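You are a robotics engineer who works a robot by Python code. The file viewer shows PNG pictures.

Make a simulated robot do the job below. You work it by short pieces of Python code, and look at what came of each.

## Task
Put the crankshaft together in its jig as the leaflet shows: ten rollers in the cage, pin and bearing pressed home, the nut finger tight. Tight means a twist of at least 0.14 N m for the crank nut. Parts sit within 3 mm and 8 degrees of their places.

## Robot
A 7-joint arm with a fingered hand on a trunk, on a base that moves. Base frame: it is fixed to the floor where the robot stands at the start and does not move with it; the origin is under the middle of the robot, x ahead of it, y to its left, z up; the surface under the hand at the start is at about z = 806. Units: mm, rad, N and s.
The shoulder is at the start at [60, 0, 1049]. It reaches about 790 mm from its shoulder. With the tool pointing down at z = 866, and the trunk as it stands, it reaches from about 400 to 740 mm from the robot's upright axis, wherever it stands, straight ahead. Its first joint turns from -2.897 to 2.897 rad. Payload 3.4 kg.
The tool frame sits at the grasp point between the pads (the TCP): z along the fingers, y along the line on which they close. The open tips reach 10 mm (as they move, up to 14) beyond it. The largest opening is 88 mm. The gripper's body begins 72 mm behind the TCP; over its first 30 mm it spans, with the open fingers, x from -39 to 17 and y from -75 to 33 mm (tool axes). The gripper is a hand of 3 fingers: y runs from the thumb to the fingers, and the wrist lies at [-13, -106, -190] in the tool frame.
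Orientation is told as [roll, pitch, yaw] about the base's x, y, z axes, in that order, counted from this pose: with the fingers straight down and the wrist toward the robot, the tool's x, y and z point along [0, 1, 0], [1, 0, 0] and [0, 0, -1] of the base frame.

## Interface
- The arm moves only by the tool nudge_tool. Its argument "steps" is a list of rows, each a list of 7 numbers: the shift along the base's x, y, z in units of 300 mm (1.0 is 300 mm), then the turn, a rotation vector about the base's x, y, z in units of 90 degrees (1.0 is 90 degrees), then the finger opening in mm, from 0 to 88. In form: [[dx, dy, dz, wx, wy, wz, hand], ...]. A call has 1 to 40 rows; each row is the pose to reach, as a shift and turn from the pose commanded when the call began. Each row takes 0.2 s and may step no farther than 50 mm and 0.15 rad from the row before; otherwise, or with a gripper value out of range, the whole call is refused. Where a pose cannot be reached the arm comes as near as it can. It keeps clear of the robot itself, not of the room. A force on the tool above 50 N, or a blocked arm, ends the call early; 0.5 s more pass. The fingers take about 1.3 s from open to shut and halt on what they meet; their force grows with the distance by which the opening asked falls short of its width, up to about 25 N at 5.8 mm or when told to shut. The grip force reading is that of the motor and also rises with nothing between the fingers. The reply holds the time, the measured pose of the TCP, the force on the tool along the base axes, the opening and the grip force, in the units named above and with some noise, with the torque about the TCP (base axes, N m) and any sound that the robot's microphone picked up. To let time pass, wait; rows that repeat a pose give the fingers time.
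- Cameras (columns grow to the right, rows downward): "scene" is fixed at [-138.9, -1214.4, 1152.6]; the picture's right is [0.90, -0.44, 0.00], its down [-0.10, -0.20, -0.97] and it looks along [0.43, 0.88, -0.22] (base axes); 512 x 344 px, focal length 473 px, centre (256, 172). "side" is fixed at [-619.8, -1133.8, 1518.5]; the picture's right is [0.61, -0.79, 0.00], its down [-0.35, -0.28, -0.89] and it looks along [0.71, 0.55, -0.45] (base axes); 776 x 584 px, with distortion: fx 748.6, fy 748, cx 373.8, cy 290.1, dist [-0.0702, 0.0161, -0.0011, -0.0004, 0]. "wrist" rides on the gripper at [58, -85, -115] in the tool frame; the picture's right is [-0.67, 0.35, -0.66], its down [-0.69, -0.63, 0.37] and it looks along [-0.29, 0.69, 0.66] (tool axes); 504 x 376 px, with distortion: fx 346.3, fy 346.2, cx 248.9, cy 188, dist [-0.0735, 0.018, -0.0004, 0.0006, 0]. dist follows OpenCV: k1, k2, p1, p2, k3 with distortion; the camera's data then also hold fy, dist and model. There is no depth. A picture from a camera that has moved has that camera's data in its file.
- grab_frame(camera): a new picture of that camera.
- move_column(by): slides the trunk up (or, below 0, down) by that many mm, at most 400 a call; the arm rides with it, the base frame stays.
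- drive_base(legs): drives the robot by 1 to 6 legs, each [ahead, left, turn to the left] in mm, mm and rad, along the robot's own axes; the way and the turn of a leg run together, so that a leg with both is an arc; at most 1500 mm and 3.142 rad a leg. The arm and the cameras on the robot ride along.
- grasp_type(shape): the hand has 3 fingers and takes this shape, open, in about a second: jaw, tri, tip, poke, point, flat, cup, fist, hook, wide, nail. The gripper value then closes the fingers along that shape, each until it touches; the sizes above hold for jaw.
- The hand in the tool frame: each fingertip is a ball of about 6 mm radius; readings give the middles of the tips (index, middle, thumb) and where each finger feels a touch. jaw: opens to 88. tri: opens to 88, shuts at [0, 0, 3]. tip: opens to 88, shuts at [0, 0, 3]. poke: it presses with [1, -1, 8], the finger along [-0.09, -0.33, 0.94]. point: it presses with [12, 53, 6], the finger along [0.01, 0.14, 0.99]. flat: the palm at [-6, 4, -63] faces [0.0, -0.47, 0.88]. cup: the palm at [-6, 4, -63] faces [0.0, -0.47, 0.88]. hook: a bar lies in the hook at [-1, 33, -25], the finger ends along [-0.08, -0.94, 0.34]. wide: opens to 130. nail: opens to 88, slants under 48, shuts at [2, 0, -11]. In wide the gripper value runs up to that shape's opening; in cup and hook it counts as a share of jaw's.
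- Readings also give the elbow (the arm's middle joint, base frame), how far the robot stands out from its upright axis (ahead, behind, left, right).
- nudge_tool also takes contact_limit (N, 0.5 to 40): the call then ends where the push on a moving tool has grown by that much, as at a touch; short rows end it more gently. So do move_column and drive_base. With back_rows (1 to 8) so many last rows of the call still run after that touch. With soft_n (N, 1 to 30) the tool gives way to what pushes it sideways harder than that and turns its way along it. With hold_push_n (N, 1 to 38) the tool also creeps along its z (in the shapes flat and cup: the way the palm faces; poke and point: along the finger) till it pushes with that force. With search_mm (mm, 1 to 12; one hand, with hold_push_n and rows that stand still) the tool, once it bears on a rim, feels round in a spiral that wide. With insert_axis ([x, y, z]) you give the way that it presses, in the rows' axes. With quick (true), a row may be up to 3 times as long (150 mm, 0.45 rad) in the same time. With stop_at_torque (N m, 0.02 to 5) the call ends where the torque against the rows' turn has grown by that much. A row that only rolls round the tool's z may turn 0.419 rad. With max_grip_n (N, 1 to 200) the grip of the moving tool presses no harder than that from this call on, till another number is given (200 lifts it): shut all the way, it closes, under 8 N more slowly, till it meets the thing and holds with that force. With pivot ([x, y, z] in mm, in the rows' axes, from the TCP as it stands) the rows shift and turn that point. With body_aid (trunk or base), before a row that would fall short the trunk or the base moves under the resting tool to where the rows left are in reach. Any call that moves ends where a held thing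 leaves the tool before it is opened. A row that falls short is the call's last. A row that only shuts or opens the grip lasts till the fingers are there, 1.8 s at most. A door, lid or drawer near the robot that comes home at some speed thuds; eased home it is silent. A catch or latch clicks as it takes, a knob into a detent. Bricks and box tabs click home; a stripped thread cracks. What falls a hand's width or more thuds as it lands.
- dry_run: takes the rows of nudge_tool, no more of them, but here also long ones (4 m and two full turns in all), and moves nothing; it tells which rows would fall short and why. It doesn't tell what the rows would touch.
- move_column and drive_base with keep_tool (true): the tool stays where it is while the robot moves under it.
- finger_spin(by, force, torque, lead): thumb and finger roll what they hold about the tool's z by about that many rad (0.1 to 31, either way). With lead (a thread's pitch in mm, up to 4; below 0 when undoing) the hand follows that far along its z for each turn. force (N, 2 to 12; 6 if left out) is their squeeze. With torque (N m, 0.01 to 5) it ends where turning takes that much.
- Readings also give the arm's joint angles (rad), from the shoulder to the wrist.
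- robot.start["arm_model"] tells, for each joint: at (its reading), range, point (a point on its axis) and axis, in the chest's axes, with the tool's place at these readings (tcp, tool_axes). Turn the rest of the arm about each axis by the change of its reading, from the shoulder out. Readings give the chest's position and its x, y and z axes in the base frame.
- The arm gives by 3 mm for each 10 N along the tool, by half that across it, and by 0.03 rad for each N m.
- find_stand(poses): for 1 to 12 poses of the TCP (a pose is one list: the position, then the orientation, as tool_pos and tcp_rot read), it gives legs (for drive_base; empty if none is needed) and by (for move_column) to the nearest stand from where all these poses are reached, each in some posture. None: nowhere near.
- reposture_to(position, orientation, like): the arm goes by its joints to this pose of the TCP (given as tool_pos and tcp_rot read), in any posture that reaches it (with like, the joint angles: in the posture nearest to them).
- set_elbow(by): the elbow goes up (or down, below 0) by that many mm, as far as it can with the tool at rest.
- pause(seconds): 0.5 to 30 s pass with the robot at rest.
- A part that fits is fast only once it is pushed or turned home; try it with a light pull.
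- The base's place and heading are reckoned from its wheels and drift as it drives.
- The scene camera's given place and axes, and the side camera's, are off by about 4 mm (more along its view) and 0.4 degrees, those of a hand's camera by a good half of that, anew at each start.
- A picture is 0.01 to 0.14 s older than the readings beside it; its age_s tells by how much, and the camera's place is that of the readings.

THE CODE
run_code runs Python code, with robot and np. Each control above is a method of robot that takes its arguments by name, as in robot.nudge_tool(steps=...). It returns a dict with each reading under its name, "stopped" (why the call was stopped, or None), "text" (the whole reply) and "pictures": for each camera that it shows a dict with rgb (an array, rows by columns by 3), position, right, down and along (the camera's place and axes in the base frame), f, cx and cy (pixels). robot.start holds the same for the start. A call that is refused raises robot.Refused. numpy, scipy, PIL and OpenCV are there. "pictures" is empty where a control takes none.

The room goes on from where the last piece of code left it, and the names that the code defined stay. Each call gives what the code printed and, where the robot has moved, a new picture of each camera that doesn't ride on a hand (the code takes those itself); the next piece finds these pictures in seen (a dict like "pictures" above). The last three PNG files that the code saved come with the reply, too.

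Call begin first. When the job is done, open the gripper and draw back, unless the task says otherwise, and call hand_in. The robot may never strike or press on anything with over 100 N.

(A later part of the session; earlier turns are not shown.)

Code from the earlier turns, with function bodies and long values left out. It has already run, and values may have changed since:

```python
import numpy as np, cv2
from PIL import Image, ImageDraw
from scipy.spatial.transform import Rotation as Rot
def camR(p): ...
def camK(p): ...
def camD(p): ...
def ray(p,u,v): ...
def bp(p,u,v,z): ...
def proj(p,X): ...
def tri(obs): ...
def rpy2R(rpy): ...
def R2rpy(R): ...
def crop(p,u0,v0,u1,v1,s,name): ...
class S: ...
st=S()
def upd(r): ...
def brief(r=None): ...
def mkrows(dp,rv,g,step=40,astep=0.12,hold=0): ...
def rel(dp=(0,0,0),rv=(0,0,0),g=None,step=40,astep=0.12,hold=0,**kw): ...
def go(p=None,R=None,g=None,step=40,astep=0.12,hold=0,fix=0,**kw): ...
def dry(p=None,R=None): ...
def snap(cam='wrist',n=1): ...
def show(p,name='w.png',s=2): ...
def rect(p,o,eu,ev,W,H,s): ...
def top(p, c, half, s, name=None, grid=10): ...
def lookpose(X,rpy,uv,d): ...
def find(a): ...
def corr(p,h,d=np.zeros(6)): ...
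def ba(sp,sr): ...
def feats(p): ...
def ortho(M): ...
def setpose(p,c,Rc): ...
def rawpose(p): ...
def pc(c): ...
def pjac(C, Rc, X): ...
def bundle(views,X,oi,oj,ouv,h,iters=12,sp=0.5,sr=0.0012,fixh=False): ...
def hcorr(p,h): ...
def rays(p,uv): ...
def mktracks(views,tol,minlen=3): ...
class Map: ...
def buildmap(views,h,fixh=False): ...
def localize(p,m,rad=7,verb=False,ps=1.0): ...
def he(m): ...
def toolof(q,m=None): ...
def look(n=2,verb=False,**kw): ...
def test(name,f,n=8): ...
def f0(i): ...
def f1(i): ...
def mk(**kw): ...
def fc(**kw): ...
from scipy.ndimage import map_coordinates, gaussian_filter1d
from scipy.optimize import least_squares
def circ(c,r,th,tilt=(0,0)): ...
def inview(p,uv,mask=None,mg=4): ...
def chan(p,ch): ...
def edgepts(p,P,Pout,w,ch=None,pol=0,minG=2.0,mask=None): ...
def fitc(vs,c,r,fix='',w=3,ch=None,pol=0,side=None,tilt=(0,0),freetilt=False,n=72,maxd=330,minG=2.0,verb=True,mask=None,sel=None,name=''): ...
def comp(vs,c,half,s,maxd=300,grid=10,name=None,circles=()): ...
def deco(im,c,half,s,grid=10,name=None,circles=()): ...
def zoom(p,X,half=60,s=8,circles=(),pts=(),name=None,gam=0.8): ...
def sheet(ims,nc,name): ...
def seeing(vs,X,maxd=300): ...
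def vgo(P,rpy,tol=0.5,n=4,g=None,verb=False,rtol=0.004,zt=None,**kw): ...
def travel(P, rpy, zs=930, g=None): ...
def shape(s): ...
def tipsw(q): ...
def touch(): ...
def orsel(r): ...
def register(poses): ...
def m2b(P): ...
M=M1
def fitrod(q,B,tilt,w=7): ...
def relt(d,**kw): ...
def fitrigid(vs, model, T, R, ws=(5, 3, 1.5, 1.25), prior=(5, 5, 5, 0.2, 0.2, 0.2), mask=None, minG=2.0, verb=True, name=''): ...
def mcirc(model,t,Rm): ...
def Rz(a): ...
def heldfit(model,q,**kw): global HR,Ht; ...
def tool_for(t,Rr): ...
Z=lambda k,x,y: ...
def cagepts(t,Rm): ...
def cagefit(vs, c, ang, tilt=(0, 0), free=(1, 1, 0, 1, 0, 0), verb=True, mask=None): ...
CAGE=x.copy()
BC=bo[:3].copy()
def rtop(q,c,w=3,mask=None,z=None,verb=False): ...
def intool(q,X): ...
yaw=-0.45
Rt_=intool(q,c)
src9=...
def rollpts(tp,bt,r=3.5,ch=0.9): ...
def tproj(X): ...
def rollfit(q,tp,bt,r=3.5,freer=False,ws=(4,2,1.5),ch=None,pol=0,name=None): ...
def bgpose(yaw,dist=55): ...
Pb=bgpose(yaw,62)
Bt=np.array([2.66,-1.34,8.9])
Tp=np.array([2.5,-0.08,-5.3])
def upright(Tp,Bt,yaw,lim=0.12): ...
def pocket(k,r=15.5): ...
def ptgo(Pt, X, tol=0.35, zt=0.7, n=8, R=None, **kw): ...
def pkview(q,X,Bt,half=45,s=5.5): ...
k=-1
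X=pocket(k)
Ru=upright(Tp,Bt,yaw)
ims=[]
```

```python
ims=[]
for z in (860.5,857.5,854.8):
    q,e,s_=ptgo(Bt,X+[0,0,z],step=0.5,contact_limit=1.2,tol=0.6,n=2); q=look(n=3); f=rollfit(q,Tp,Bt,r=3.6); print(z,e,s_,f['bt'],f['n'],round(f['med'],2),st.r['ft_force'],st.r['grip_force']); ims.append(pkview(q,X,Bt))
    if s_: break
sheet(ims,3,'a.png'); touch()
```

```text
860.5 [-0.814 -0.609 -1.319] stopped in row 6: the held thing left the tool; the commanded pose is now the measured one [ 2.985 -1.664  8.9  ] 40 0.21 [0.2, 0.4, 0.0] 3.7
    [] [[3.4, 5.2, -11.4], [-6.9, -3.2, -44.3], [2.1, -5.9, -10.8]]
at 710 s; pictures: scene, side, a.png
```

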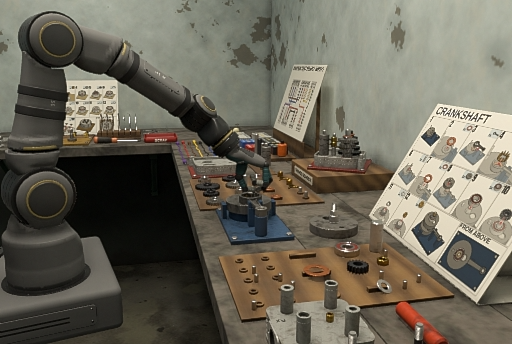

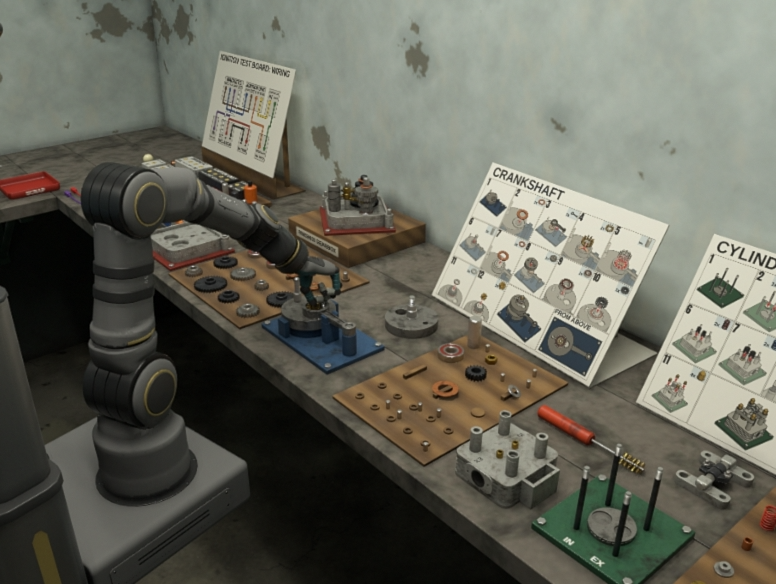

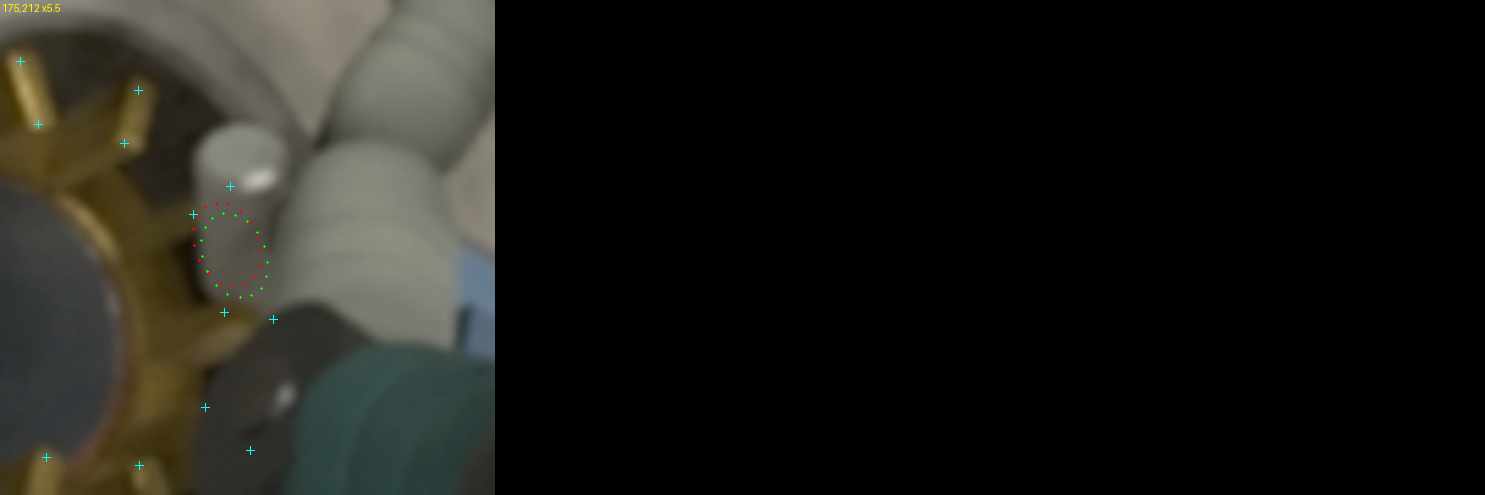

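```python
q0=look(n=4)
rel([0,0,20],step=2,hold=1); rel(g=16,hold=1); ck=[look(n=4)]
for t_,r_ in [([275,-325,897],[0,0.2,-0.3]),([265,-315,897],[0,0.05,-1.0]),([290,-335,897],[0,0.1,0.3]),([260,-320,897],[0,-0.1,0.2])]:
    tx=dry(t_,r_)
    if not tx.startswith('every'): print('skip',tx[:150]); continue
    go(t_,r_,hold=1,step=15,astep=0.08); ck.append(look(n=4))
X0=np.array([296,-299,864.])
sheet([zoom(q,X0,35,7,pts=cagepts(CAGE[:3],Rz(CAGE[3])),gam=0.7) for q in [q0]+ck],3,'a.png')
```

```text
at 723 s; pictures: scene, side, a.png
```

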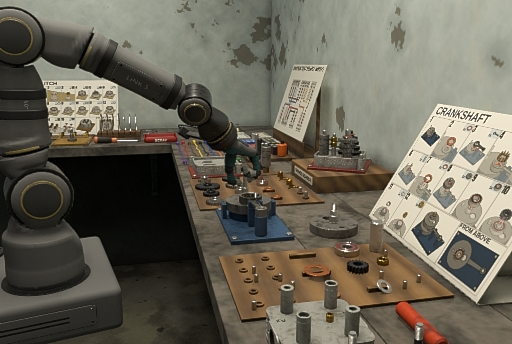

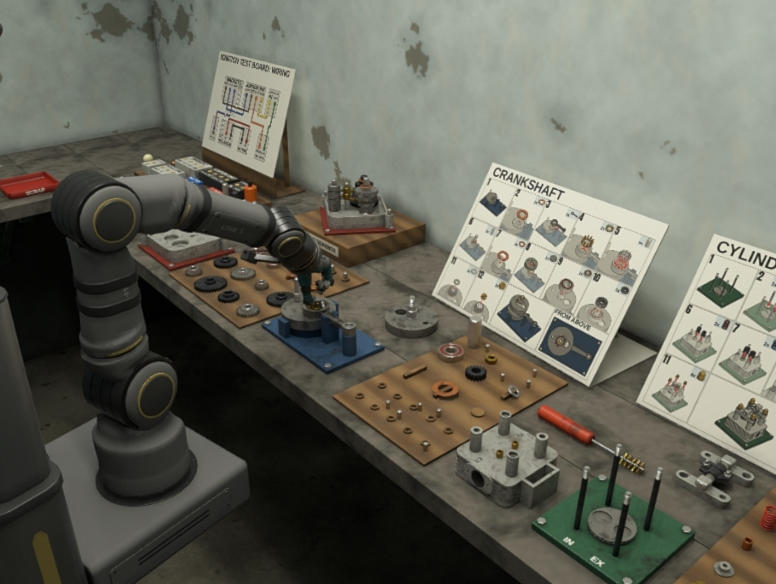

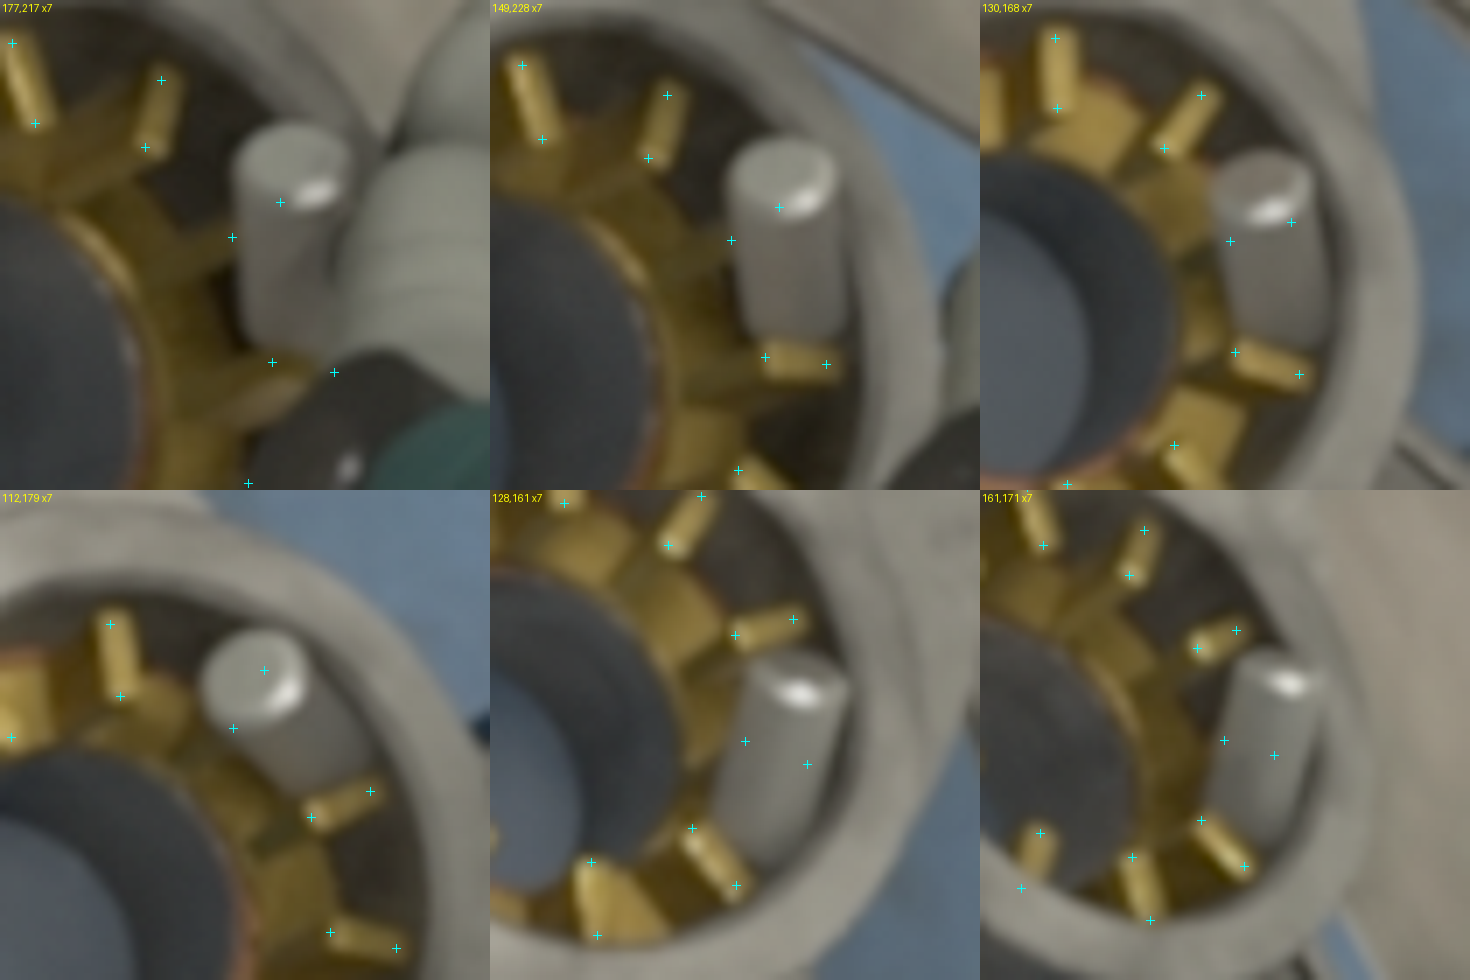

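```python
org=[(177,217),(149,228),(130,168),(112,179),(128,161),(161,171)]; vs=[q0]+ck
def ZZ(k,x,y): return (vs[k],org[k][0]+(x-490*(k%3))/7-.5,org[k][1]+(y-490*(k//3))/7-.5)
t0_,r0=tri([ZZ(0,290,163),ZZ(1,780,177),ZZ(2,1262,185),ZZ(3,253,673),ZZ(4,798,675),ZZ(5,1278,670)]); print(t0_,r0)
def cylfit(vs,tp,bt,L=14.2,r=3.55,ws=(4,2.5,1.5,1.5)):
    c0=(np.array(tp)+bt)/2; a0=np.array(tp)-bt; a0/=np.linalg.norm(a0); e1=np.cross(a0,[0.3,1,0.1]); e1/=np.linalg.norm(e1); e2=np.cross(a0,e1); th=np.linspace(0,2*np.pi,40,endpoint=False)
    prof=[(sg*(L/2-.9+.9*np.sin(a)),r-.9+.9*np.cos(a)) for sg in (1,-1) for a in np.linspace(0,np.pi/2,4)]
    L0=np.concatenate([a0*s+rr*(np.cos(th)[:,None]*e1+np.sin(th)[:,None]*e2) for s,rr in prof])
    def pts(x): return c0+x[:3]+Rot.from_rotvec((x[3]*e1+x[4]*e2)*0.15).apply(L0)
    x=np.zeros(5)
    for w in ws:
        ob=[]
        for q in vs:
            uv=proj(q,pts(x)); h=cv2.convexHull(uv.astype(np.float32),returnPoints=False)[:,0]; A=[];cen=uv.mean(0); I=chan(q,None)
            for i,j in zip(h,np.roll(h,-1)):
                d=uv[j]-uv[i]; l=np.linalg.norm(d); n=np.array([d[1],-d[0]])/max(l,1e-6); n*=np.sign(n@(uv[i]-cen)); k=int(np.ceil(l)); A+=[(i,j,(m+.5)/k,n,l/k) for m in range(k)]
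            i=np.array([a[0] for a in A]); j=np.array([a[1] for a in A]); f=np.array([a[2] for a in A])[:,None]; n=np.array([a[3] for a in A]); wt=np.sqrt([a[4] for a in A]); P=uv[i]*(1-f)+uv[j]*f
            t=np.arange(-w-1,w+1.01,0.25); Q=P[:,None]+t[None,:,None]*n[:,None]; Sv=map_coordinates(I[...,2],[Q[...,1],Q[...,0]],order=1); g=-gaussian_filter1d(Sv,2.4,axis=1,order=1,mode='nearest')*4
            k=np.argmax(g[:,4:-4],1)+4; a=np.arange(len(k)); g0,g1,g2=g[a,k-1],g[a,k],g[a,k+1]; ok=(g1>=g0)&(g1>=g2)&(g1>3)
            ob.append((q,i[ok],j[ok],f[ok],n[ok],wt[ok],(P+(t[k]+0.125*(g0-g2)/np.minimum(g0-2*g1+g2,-1e-9))[:,None]*n)[ok]))
        def res(x):
            X=pts(x); o=[]
            for q,i,j,f,n,wt,E in ob: uv=proj(q,X); o.append((((uv[i]*(1-f)+uv[j]*f)-E)*n).sum(1)*wt)
            return np.concatenate(o+[x*0.02])
        o=least_squares(res,x,loss='cauchy',f_scale=0.3); x=o.x
    a=Rot.from_rotvec((x[3]*e1+x[4]*e2)*0.15).apply(a0); c=c0+x[:3]; print('cyl centre',c.round(2),'axis',a.round(3),'tilt',np.degrees(np.arccos(a[2])).round(1),'n',len(o.fun),'med',np.median(np.abs(o.fun)).round(2))
    return c+a*L/2,c-a*L/2,pts(x)
def polar(X): d=np.array(X)[:2]-BC[:2]; return 'r %.1f ang %.1f z %.1f'%(np.linalg.norm(d),np.degrees(np.arctan2(d[1],d[0])),X[2])
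tp_,bt_,PP=cylfit(ck,t0_,np.array([294.5,-304,860.]))
print(polar(tp_),'|',polar((tp_+bt_)/2),'|',polar(bt_)); x=cagefit(ck,CAGE[:3],CAGE[3],free=(1,1,1,1,0,0)); fitc(ck,BC,25.2,w=2,pol=-1,name='rod')
ims=[]
for q in vs:
    im=zoom(q,X0,35,7,gam=0.7); d=ImageDraw.Draw(im); o_=np.round(proj(q,X0)[0])-35; uv=(proj(q,PP)+.5-o_)*7
    for a,b in cv2.convexHull(uv.astype(np.float32))[:,0]: d.ellipse([a-1,b-1,a+1,b+1],fill=(255,0,0))
    ims.append(im)
sheet(ims,3,'a.png')
```

```text
[ 299.055 -297.409  870.177] [array([0.2, 0. ]), array([-0.1, -0.2]), array([-0.4, -0. ]), array([-0.4,  0.6]), array([0.2, 0.1]), array([0.5, 0.2])]
cyl centre [ 296.85 -301.41  865.59] axis [0.277 0.6   0.751] tilt 41.4 n 456 med 0.15
r 12.5 ang -36.4 z 870.9 | r 14.2 ang -55.3 z 865.6 | r 17.1 ang -69.0 z 860.3
cage c [ 288.67 -289.68  850.2 ] pocket angle -29.0 tilt [0. 0.] score 39.8
rod c [ 288.81 -289.69  865.69] r 25.24  views 5 n 271 med 0.23
at 723 s; pictures: a.png
```

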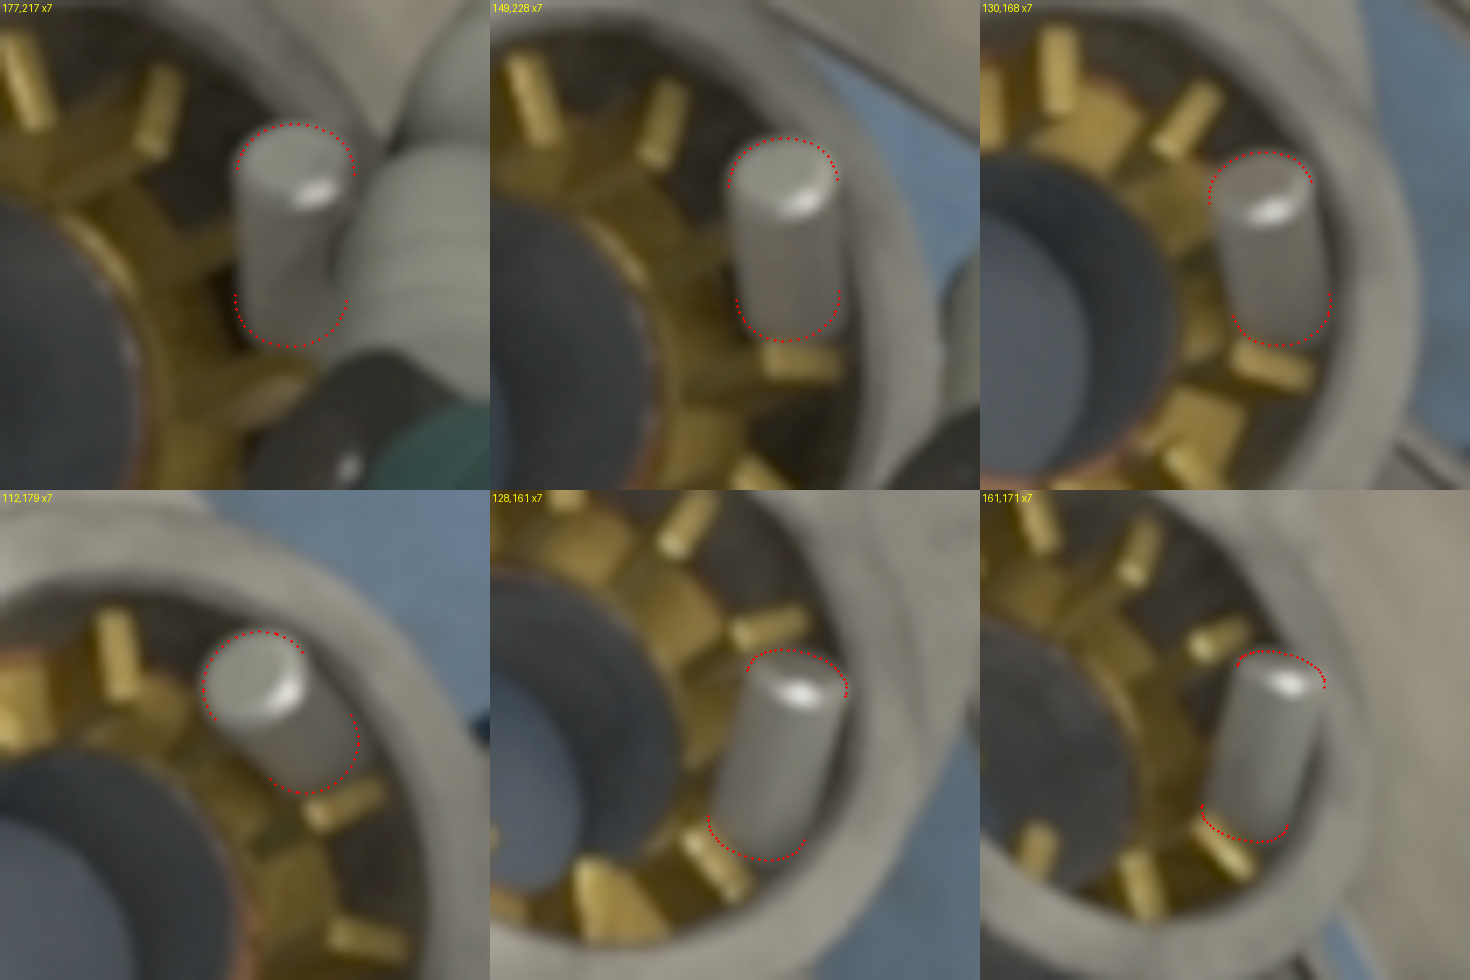

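```python
CAGE=x.copy()
a_=(tp_-bt_)/np.linalg.norm(tp_-bt_); eh=np.cross(a_,[0,0,1.]); eh/=np.linalg.norm(eh); eu=np.cross(eh,a_); eu*=np.sign(eu[2]); psi=np.radians(38)
e_=np.cos(psi)*eh+np.sin(psi)*eu; Pp=tp_-3.0*a_
rpy=[0,-np.arcsin(e_[2]),np.arctan2(e_[1],e_[0])]; Rx=rpy2R(rpy); print(eh,eu,e_,Rx[:,1],rpy,Pp)
PIN=np.array([0.2,0.1,4.1]); Tx=Pp+0.3*e_-Rx@PIN; print(Tx,'index',polar(Pp+8.6*e_),'thumb',polar(Pp-9.6*e_))
go([285,-295,925],[0,0,-0.6]); shape('tip'); rel(g=17,hold=2,max_grip_n=3)
print(dry(Tx+[0,0,40],Rx)); print(dry(Tx,Rx))
go(Tx+[0,0,40],Rx,step=10,astep=0.06,hold=1); q=vgo(Tx+[0,0,22],Rx,step=4,contact_limit=2); q=look(n=3,verb=True); print(st.r['joint angles'])
zoom(q,Pp+[0,0,6],70,6,pts=tipsw(q)+[tp_,bt_,Pp],name='a.png')
```

```text
[ 0.908 -0.42   0.   ] [-0.315 -0.681  0.661] [ 0.521 -0.75   0.407] [ 0.521 -0.75   0.407] [0, np.float64(-0.4190023461525203), np.float64(-0.9635873771461191)] [ 297.984 -298.951  868.666]
[ 296.972 -297.845  872.492] index r 20.8 ang -48.8 z 872.2 thumb r 4.7 ang -25.6 z 864.8
every row is in reach
fingertips at the last pose, as now bent (base frame): [[307.0, -309.0, 916.0], [281.0, -285.0, 949.0], [291.0, -286.0, 905.0]]
every row is in reach
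fingertips at the last pose, as now bent (base frame): [[307.0, -309.0, 876.0], [281.0, -285.0, 909.0], [291.0, -286.0, 865.0]]
at [ 297.13 -297.5   894.55] rpy [-0.002 -0.417 -0.965] err [-0.16 -0.35 -0.06] n 195 sd [0.08 0.12 0.17]
loc n 195 / 250 med 0.34 d [-0.123 -0.454 -0.355] [-0.686  0.846 -1.662] sd tcp [0.096 0.134 0.179]
[0.01, 0.257, 0.527, 1.963, -1.306, 1.278, 2.114]
at 735 s; pictures: scene, side, a.png
```

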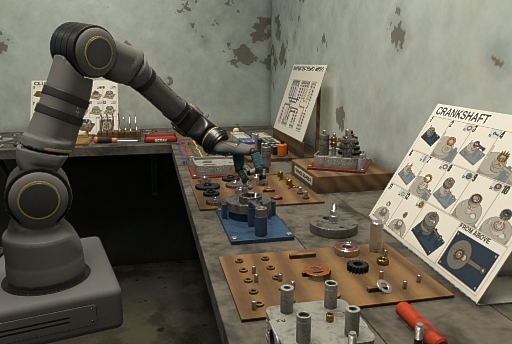

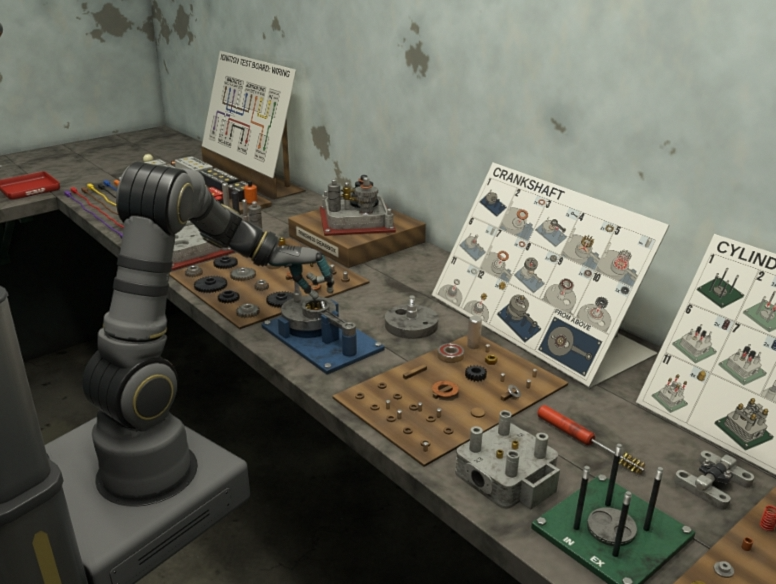

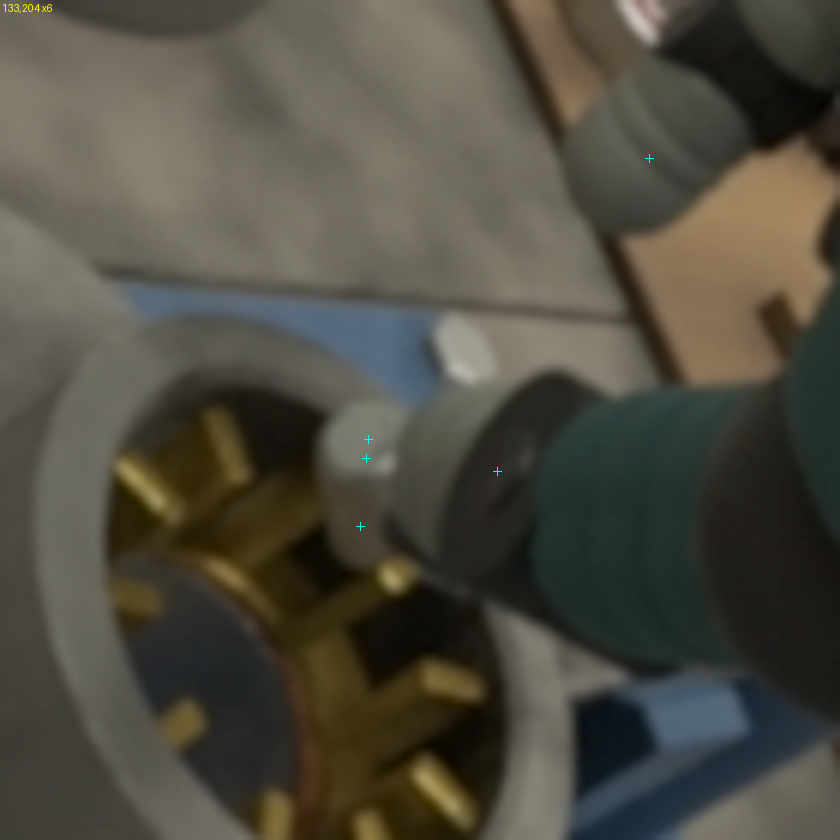

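```python
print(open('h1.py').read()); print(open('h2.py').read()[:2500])
q=look(n=2,verb=True); print(q['P'],R2rpy(q['R']),Tx,R2rpy(Rx),Pp,e_)
Image.fromarray(q['rgb']).resize((1008,752),Image.BICUBIC).save('w.png')
zoom(q,(tp_+bt_)/2,60,8,name='z.png',gam=0.7)
```

```text
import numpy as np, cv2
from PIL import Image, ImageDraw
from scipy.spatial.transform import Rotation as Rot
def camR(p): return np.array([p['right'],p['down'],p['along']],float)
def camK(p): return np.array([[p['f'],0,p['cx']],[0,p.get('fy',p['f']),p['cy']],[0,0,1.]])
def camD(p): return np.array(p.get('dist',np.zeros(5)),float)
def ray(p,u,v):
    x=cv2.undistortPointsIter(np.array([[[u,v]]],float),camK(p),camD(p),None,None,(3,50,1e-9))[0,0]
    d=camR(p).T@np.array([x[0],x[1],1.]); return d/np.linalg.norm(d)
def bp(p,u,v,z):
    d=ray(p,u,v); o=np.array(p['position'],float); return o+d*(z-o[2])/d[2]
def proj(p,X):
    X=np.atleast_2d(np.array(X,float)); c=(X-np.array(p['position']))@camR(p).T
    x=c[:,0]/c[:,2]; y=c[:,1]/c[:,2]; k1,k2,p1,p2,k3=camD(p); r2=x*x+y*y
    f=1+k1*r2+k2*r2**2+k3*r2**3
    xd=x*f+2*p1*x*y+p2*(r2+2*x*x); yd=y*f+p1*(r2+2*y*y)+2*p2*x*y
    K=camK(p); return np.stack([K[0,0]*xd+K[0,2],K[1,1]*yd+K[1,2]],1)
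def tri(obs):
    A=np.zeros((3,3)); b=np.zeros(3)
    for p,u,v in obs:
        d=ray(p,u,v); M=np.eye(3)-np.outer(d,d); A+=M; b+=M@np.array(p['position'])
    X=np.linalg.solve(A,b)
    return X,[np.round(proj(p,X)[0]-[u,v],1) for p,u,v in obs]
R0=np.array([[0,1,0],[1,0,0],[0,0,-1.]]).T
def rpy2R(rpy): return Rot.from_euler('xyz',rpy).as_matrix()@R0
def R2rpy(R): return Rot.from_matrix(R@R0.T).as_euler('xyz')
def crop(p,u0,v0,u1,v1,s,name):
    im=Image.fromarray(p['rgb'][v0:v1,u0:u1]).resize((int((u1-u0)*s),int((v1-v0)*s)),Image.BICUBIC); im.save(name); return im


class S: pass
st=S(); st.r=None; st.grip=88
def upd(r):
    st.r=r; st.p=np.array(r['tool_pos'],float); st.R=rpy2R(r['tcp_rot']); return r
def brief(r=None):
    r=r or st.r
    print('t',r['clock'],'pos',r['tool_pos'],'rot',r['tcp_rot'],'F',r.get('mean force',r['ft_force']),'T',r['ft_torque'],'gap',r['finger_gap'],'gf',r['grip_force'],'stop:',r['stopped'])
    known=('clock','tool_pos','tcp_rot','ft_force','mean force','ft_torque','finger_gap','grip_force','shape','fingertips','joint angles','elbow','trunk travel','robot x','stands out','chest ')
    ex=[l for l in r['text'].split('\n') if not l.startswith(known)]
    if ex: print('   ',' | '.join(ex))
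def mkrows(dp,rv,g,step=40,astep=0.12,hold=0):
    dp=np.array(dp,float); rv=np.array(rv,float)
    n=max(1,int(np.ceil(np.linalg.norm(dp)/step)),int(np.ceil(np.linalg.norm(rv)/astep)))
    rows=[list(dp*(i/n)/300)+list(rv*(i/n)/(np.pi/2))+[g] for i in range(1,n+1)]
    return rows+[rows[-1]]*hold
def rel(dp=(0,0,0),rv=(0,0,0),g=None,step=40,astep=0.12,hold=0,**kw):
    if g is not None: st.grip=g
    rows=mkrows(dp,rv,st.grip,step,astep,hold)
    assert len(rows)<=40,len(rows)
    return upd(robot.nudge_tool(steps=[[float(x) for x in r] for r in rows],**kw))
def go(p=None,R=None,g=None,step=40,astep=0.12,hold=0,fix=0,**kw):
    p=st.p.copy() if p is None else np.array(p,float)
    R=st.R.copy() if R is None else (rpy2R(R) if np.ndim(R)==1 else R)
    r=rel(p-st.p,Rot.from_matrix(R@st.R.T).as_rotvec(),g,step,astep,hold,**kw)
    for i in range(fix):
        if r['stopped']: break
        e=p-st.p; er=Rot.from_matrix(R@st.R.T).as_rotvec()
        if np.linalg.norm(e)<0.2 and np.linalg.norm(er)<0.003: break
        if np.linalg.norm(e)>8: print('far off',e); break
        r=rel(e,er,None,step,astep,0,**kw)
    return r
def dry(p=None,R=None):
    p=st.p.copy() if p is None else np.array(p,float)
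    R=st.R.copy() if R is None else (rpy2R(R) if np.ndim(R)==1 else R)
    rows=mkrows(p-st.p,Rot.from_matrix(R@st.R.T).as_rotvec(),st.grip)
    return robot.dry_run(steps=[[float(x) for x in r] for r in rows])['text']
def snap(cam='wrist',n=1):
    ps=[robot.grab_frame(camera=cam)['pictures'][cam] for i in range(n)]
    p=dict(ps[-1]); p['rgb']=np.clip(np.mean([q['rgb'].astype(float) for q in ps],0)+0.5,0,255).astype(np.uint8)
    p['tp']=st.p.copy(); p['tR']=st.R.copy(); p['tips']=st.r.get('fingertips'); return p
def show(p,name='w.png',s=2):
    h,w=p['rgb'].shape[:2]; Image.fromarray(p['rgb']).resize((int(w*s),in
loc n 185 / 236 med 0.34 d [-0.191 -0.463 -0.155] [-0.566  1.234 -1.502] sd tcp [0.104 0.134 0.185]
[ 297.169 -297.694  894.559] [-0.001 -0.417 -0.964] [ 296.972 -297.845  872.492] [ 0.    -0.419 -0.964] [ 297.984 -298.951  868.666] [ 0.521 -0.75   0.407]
at 735 s; pictures: w.png, z.png
```

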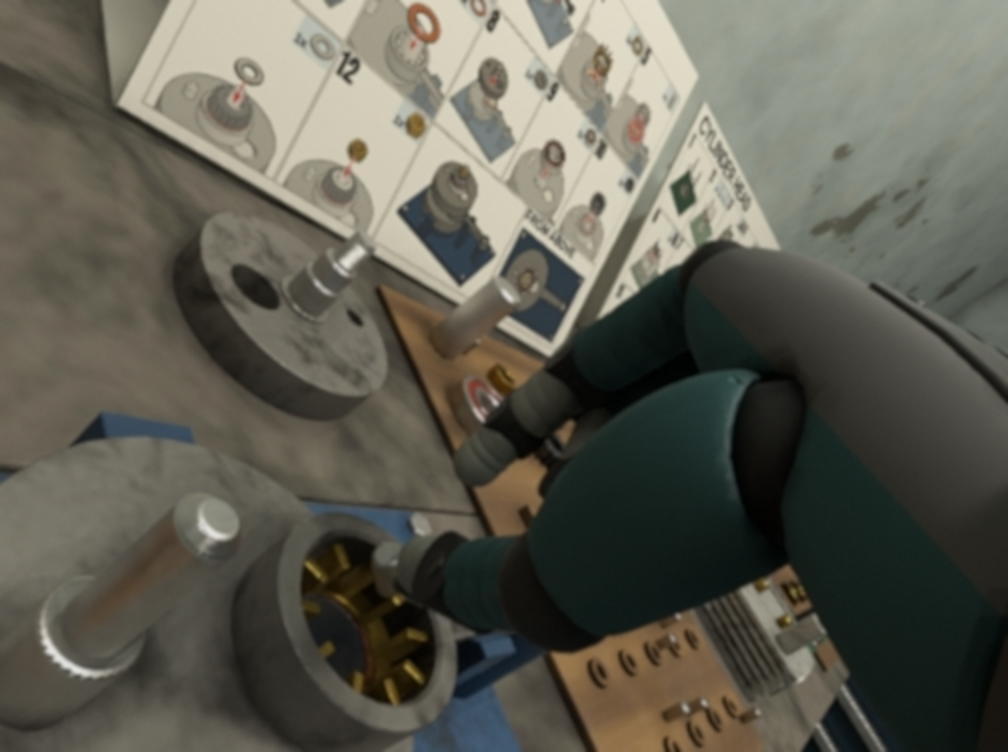

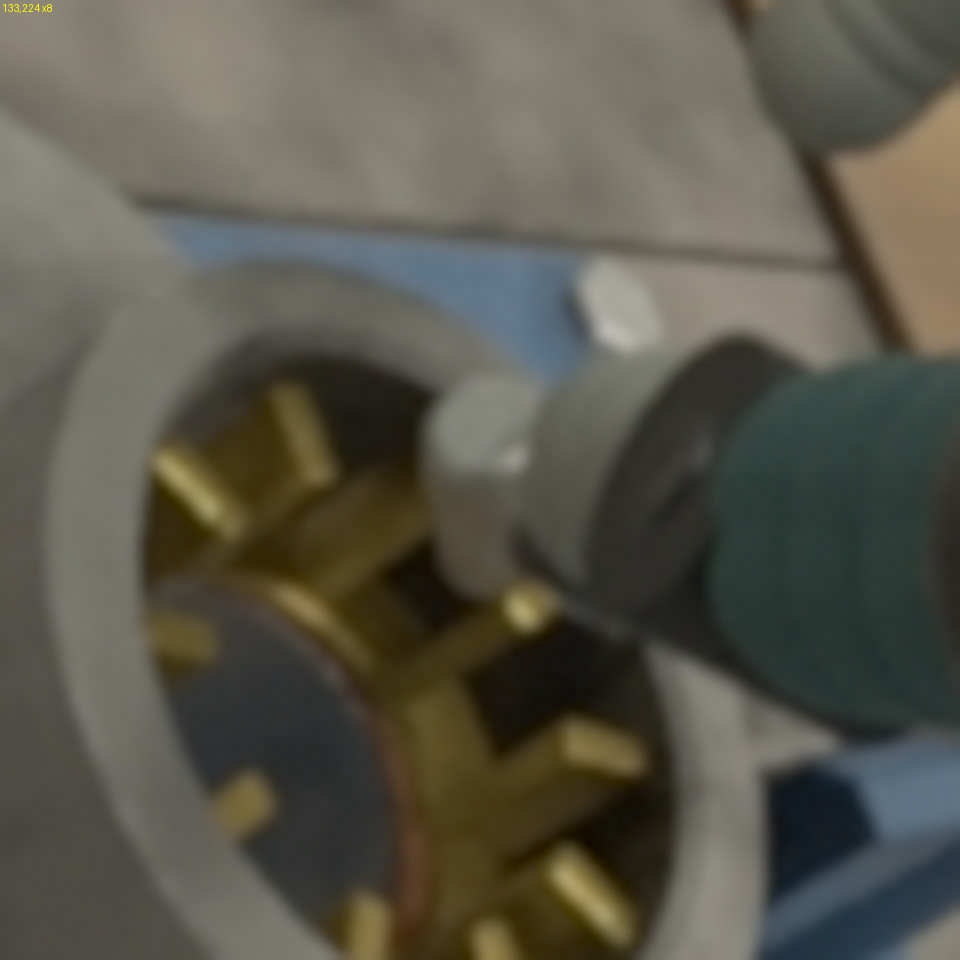

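```python
ims=[]
def dn(z,tol=0.35):
    q,e,s=ptgo(np.zeros(3),Tx+[0,0,z],tol=tol,zt=0.5,n=5,contact_limit=2); print(z,e.round(2),s,R2rpy(q['R']).round(3),st.r.get('mean force',st.r['ft_force']),q['tips']); return q
_,_,cp=None,None,rollpts(tp_,bt_)
for z in (14,9,6):
    q=dn(z); ims.append(zoom(q,(tp_+bt_)/2,40,7,gam=0.7,circles=[(tp_,3.5,np.cross([0,0,1],a_)[:2]/np.sin(np.arccos(a_[2]))*np.arccos(a_[2]))]))
sheet(ims,3,'z.png'); touch()
```

```text
14 [0.38 0.53 0.08] None [-0.002 -0.417 -0.964] [0.0, 0.2, -0.3] [[0.3, 14.8, 3.3], [-7.5, -3.0, -40.1], [0.2, -15.2, 2.6]]
9 [0.17 0.06 0.27] None [-0.002 -0.418 -0.964] [-0.2, 0.0, 0.7] [[0.3, 14.8, 3.3], [-7.5, -3.0, -40.1], [0.2, -15.2, 2.6]]
6 [ 0.43 -0.64  0.01] None [-0.001 -0.418 -0.964] [-0.4, 0.7, -0.3] [[0.3, 14.8, 3.3], [-7.5, -3.0, -40.1], [0.2, -15.2, 2.6]]
    [] [[0.3, 14.8, 3.3], [-7.5, -3.0, -40.1], [0.2, -15.2, 2.6]]
at 742 s; pictures: scene, side, z.png
```

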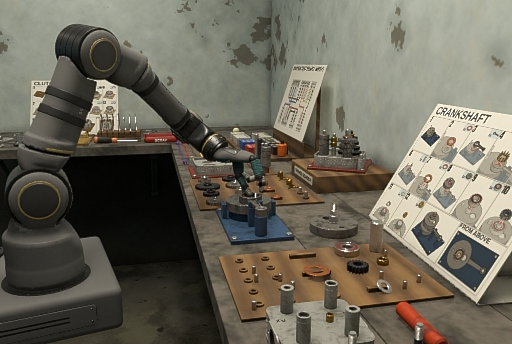

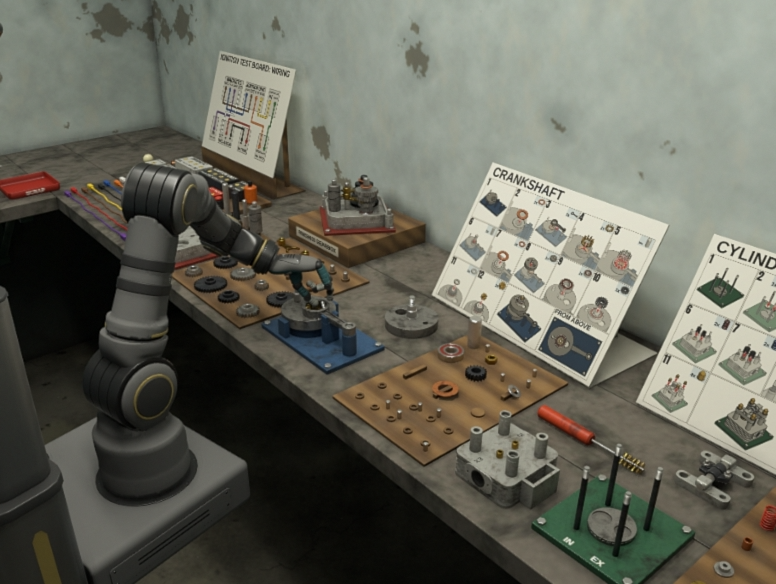

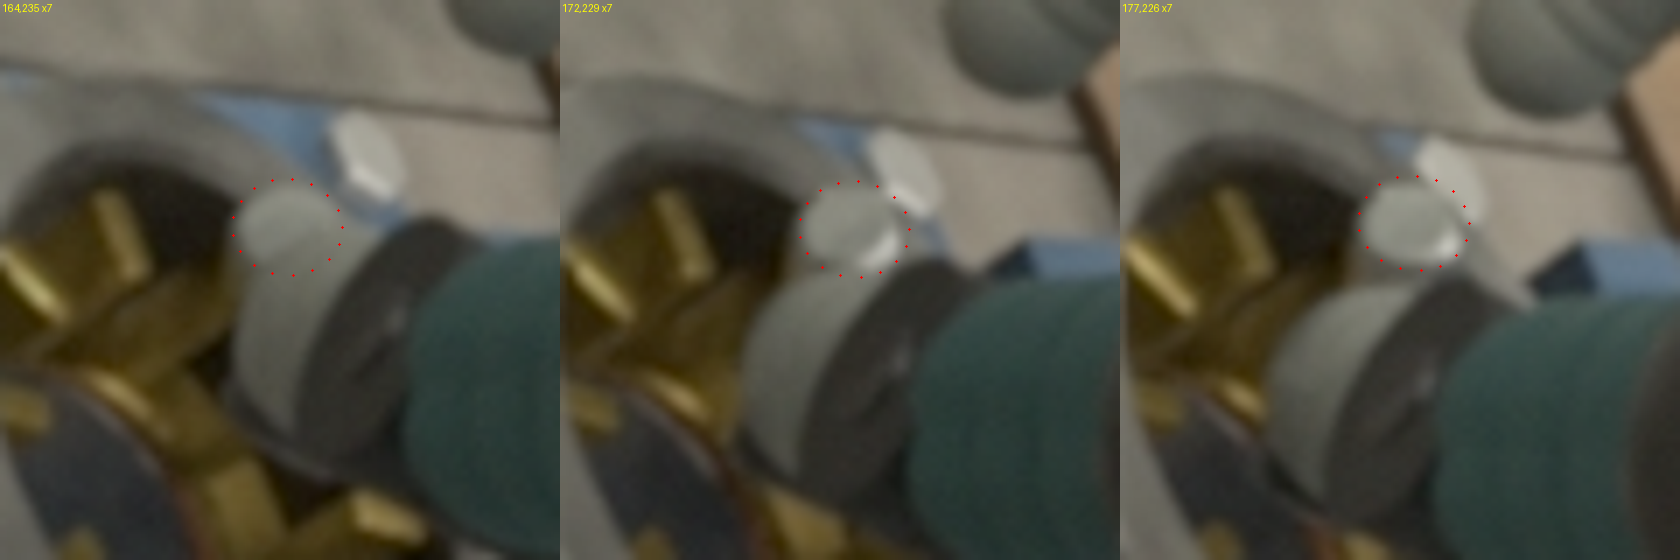

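```python
ims=[]
def zz(q): return zoom(q,(tp_+bt_)/2,40,7,gam=0.7,circles=[(tp_,3.5,np.cross([0,0,1],a_)[:2]/np.sin(np.arccos(a_[2]))*np.arccos(a_[2]))])
for z in (3,0):
    q=dn(z,0.3); ims.append(zz(q))
print('Pp in tool',intool(q,Pp))
rel(g=13,hold=1,max_grip_n=3); q=look(n=1); print(intool(q,Pp),q['tips']); ims.append(zz(q))
sheet(ims,3,'z.png'); touch()
```

```text
3 [0.23 0.13 0.1 ] None [-0.002 -0.418 -0.965] [0.0, 0.5, 0.3] [[0.3, 14.8, 3.3], [-7.5, -3.0, -40.1], [0.2, -15.2, 2.6]]
0 [-0.5   0.34 -0.17] None [-0.002 -0.418 -0.965] [0.0, 0.3, 0.4] [[0.3, 14.8, 3.3], [-7.5, -3.0, -40.1], [0.2, -15.2, 2.6]]
Pp in tool [-0.016 -0.78   4.028]
[ 0.019 -0.745  4.131] [[0.0, 13.5, 4.1], [-7.5, -3.0, -40.1], [-0.2, -13.0, 3.1]]
    [] [[0.0, 13.5, 4.1], [-7.5, -3.0, -40.1], [-0.2, -13.0, 3.1]]
at 748 s; pictures: scene, side, z.png
```

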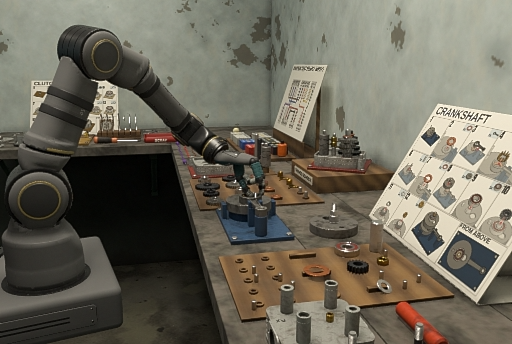

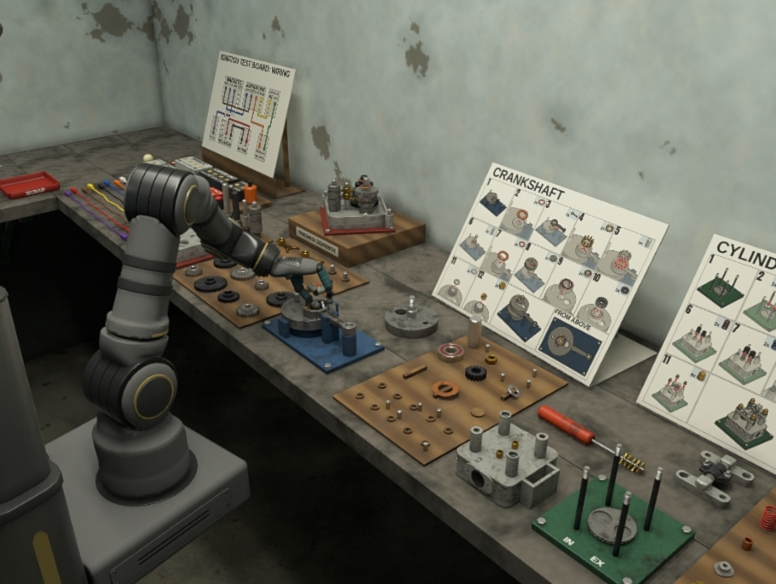

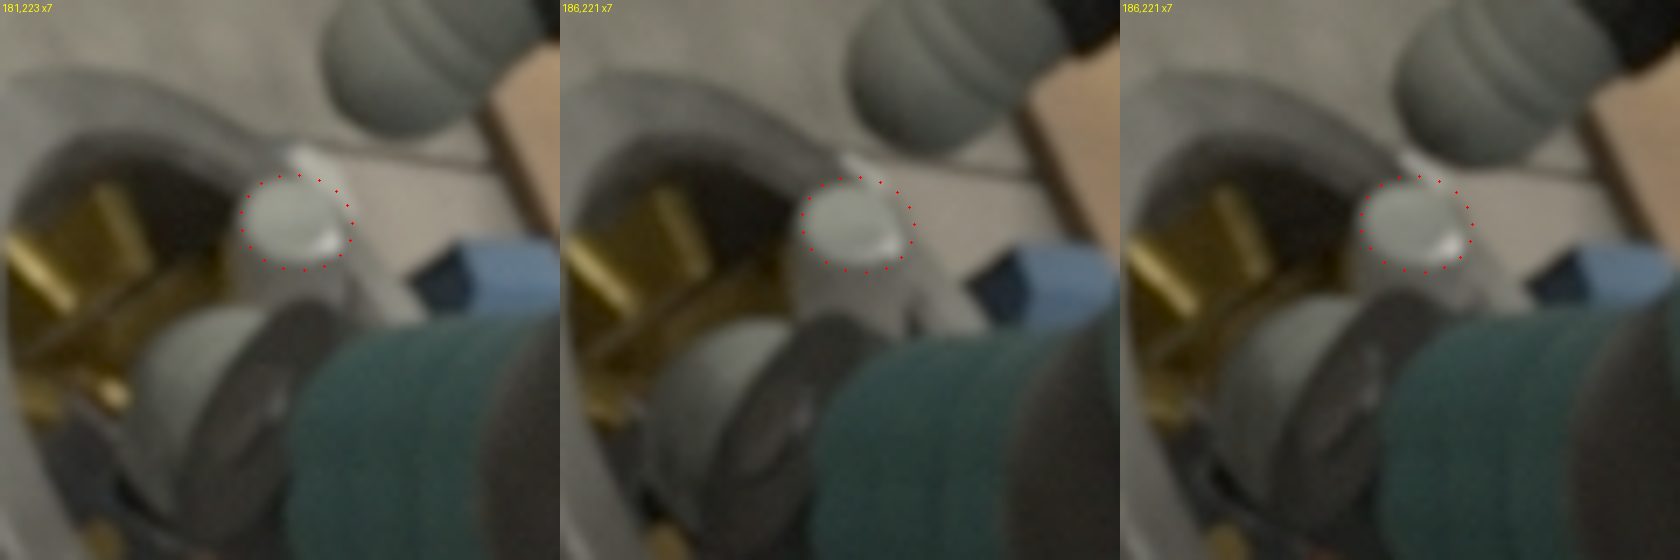

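```python
ims=[]
for g in (10,7,4):
    rel(g=g,hold=1,max_grip_n=3); q=look(n=1); print(g,intool(q,Pp),q['tips'],st.r['finger_gap'],st.r['grip_force']); ims.append(zz(q)); touch()
sheet(ims,3,'z.png'); brief()
```

```text
10 [ 0.027 -0.712  4.045] [[0.7, 10.6, 4.7], [-7.5, -3.0, -40.1], [-0.1, -11.2, 3.0]] 8.1 0.0
    [] [[0.7, 10.6, 4.7], [-7.5, -3.0, -40.1], [-0.1, -11.2, 3.0]]
7 [ 0.132 -0.828  4.067] [[0.8, 9.0, 4.4], [-7.5, -3.0, -40.1], [-0.1, -11.2, 3.0]] 5.6 0.2
    [] [[0.8, 9.0, 4.4], [-7.5, -3.0, -40.1], [-0.1, -11.2, 3.0]]
4 [ 0.22 -0.73  4.37] [[1.2, 7.7, 3.2], [-7.5, -3.0, -40.1], [0.4, -8.6, 3.4]] 2.7 0.1
    [] [[1.2, 7.7, 3.2], [-7.5, -3.0, -40.1], [0.4, -8.6, 3.4]]
t 749.5 pos [296.7, -297.9, 872.4] rot [-0.002, -0.417, -0.966] F [-0.22, -0.11, 0.35] T [0.0, -0.02, -0.03] gap 2.7 gf 0.1 stop: None
    joints allow a turn about the tool's z of: [1.396, -1.047]
at 750 s; pictures: scene, side, z.png
```

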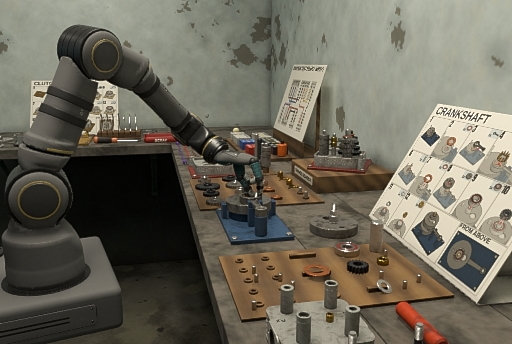

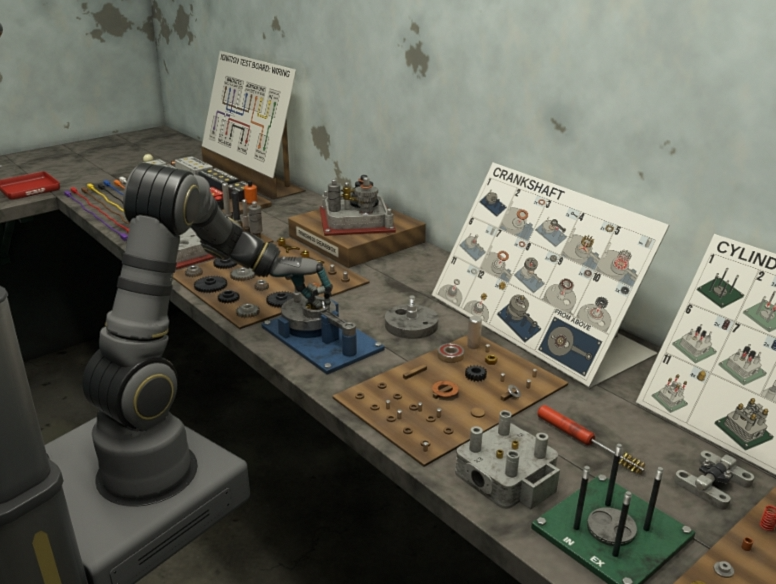

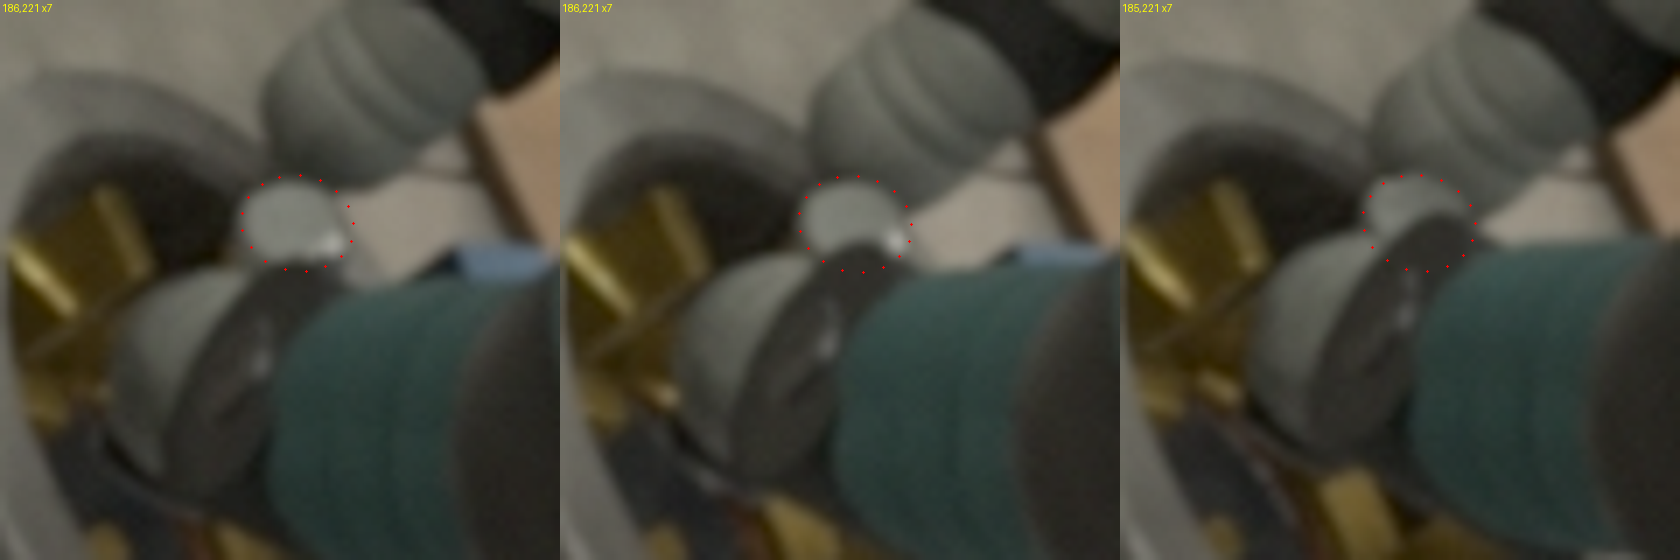

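```python
ims=[]
for g in (1,0):
    rel(g=g,hold=2,max_grip_n=3); q=look(n=2); print(g,intool(q,Pp),q['tips'],st.r['finger_gap'],st.r['grip_force']); ims.append(zz(q)); touch(); brief()
sheet(ims,2,'z.png')
```

```text
1 [ 0.325 -0.951  4.817] [[2.3, 3.0, 2.9], [-7.1, -2.8, -43.6], [-1.9, -2.8, 2.1]] 0.2 3.4
    ['touch: [[1.2, 2.2, 4.3], -, -]'] [[2.3, 3.0, 2.9], [-7.1, -2.8, -43.6], [-1.9, -2.8, 2.1]]
t 753.9 pos [296.3, -298.3, 874.9] rot [-0.001, -0.417, -0.966] F [-0.64, 0.99, 2.41] T [-0.02, -0.02, -0.03] gap 0.2 gf 3.4 stop: None
    touch: [[1.2, 2.2, 4.3], -, -] | joints allow a turn about the tool's z of: [1.396, -1.047]
0 [ 0.468 -1.098  4.486] [[2.0, 1.6, 3.0], [-6.5, -2.9, -45.2], [-1.9, -2.8, 2.1]] 0.2 2.9
    ['touch: [[1.1, 2.2, 5.3], -, -]'] [[2.0, 1.6, 3.0], [-6.5, -2.9, -45.2], [-1.9, -2.8, 2.1]]
t 755.1 pos [296.5, -298.7, 874.7] rot [-0.003, -0.417, -0.966] F [0.16, 1.1, 3.07] T [-0.01, 0.01, 0.02] gap 0.2 gf 2.9 stop: None
    touch: [[1.1, 2.2, 5.3], -, -] | joints allow a turn about the tool's z of: [1.396, -1.047]
at 755 s; pictures: scene, side, z.png
```

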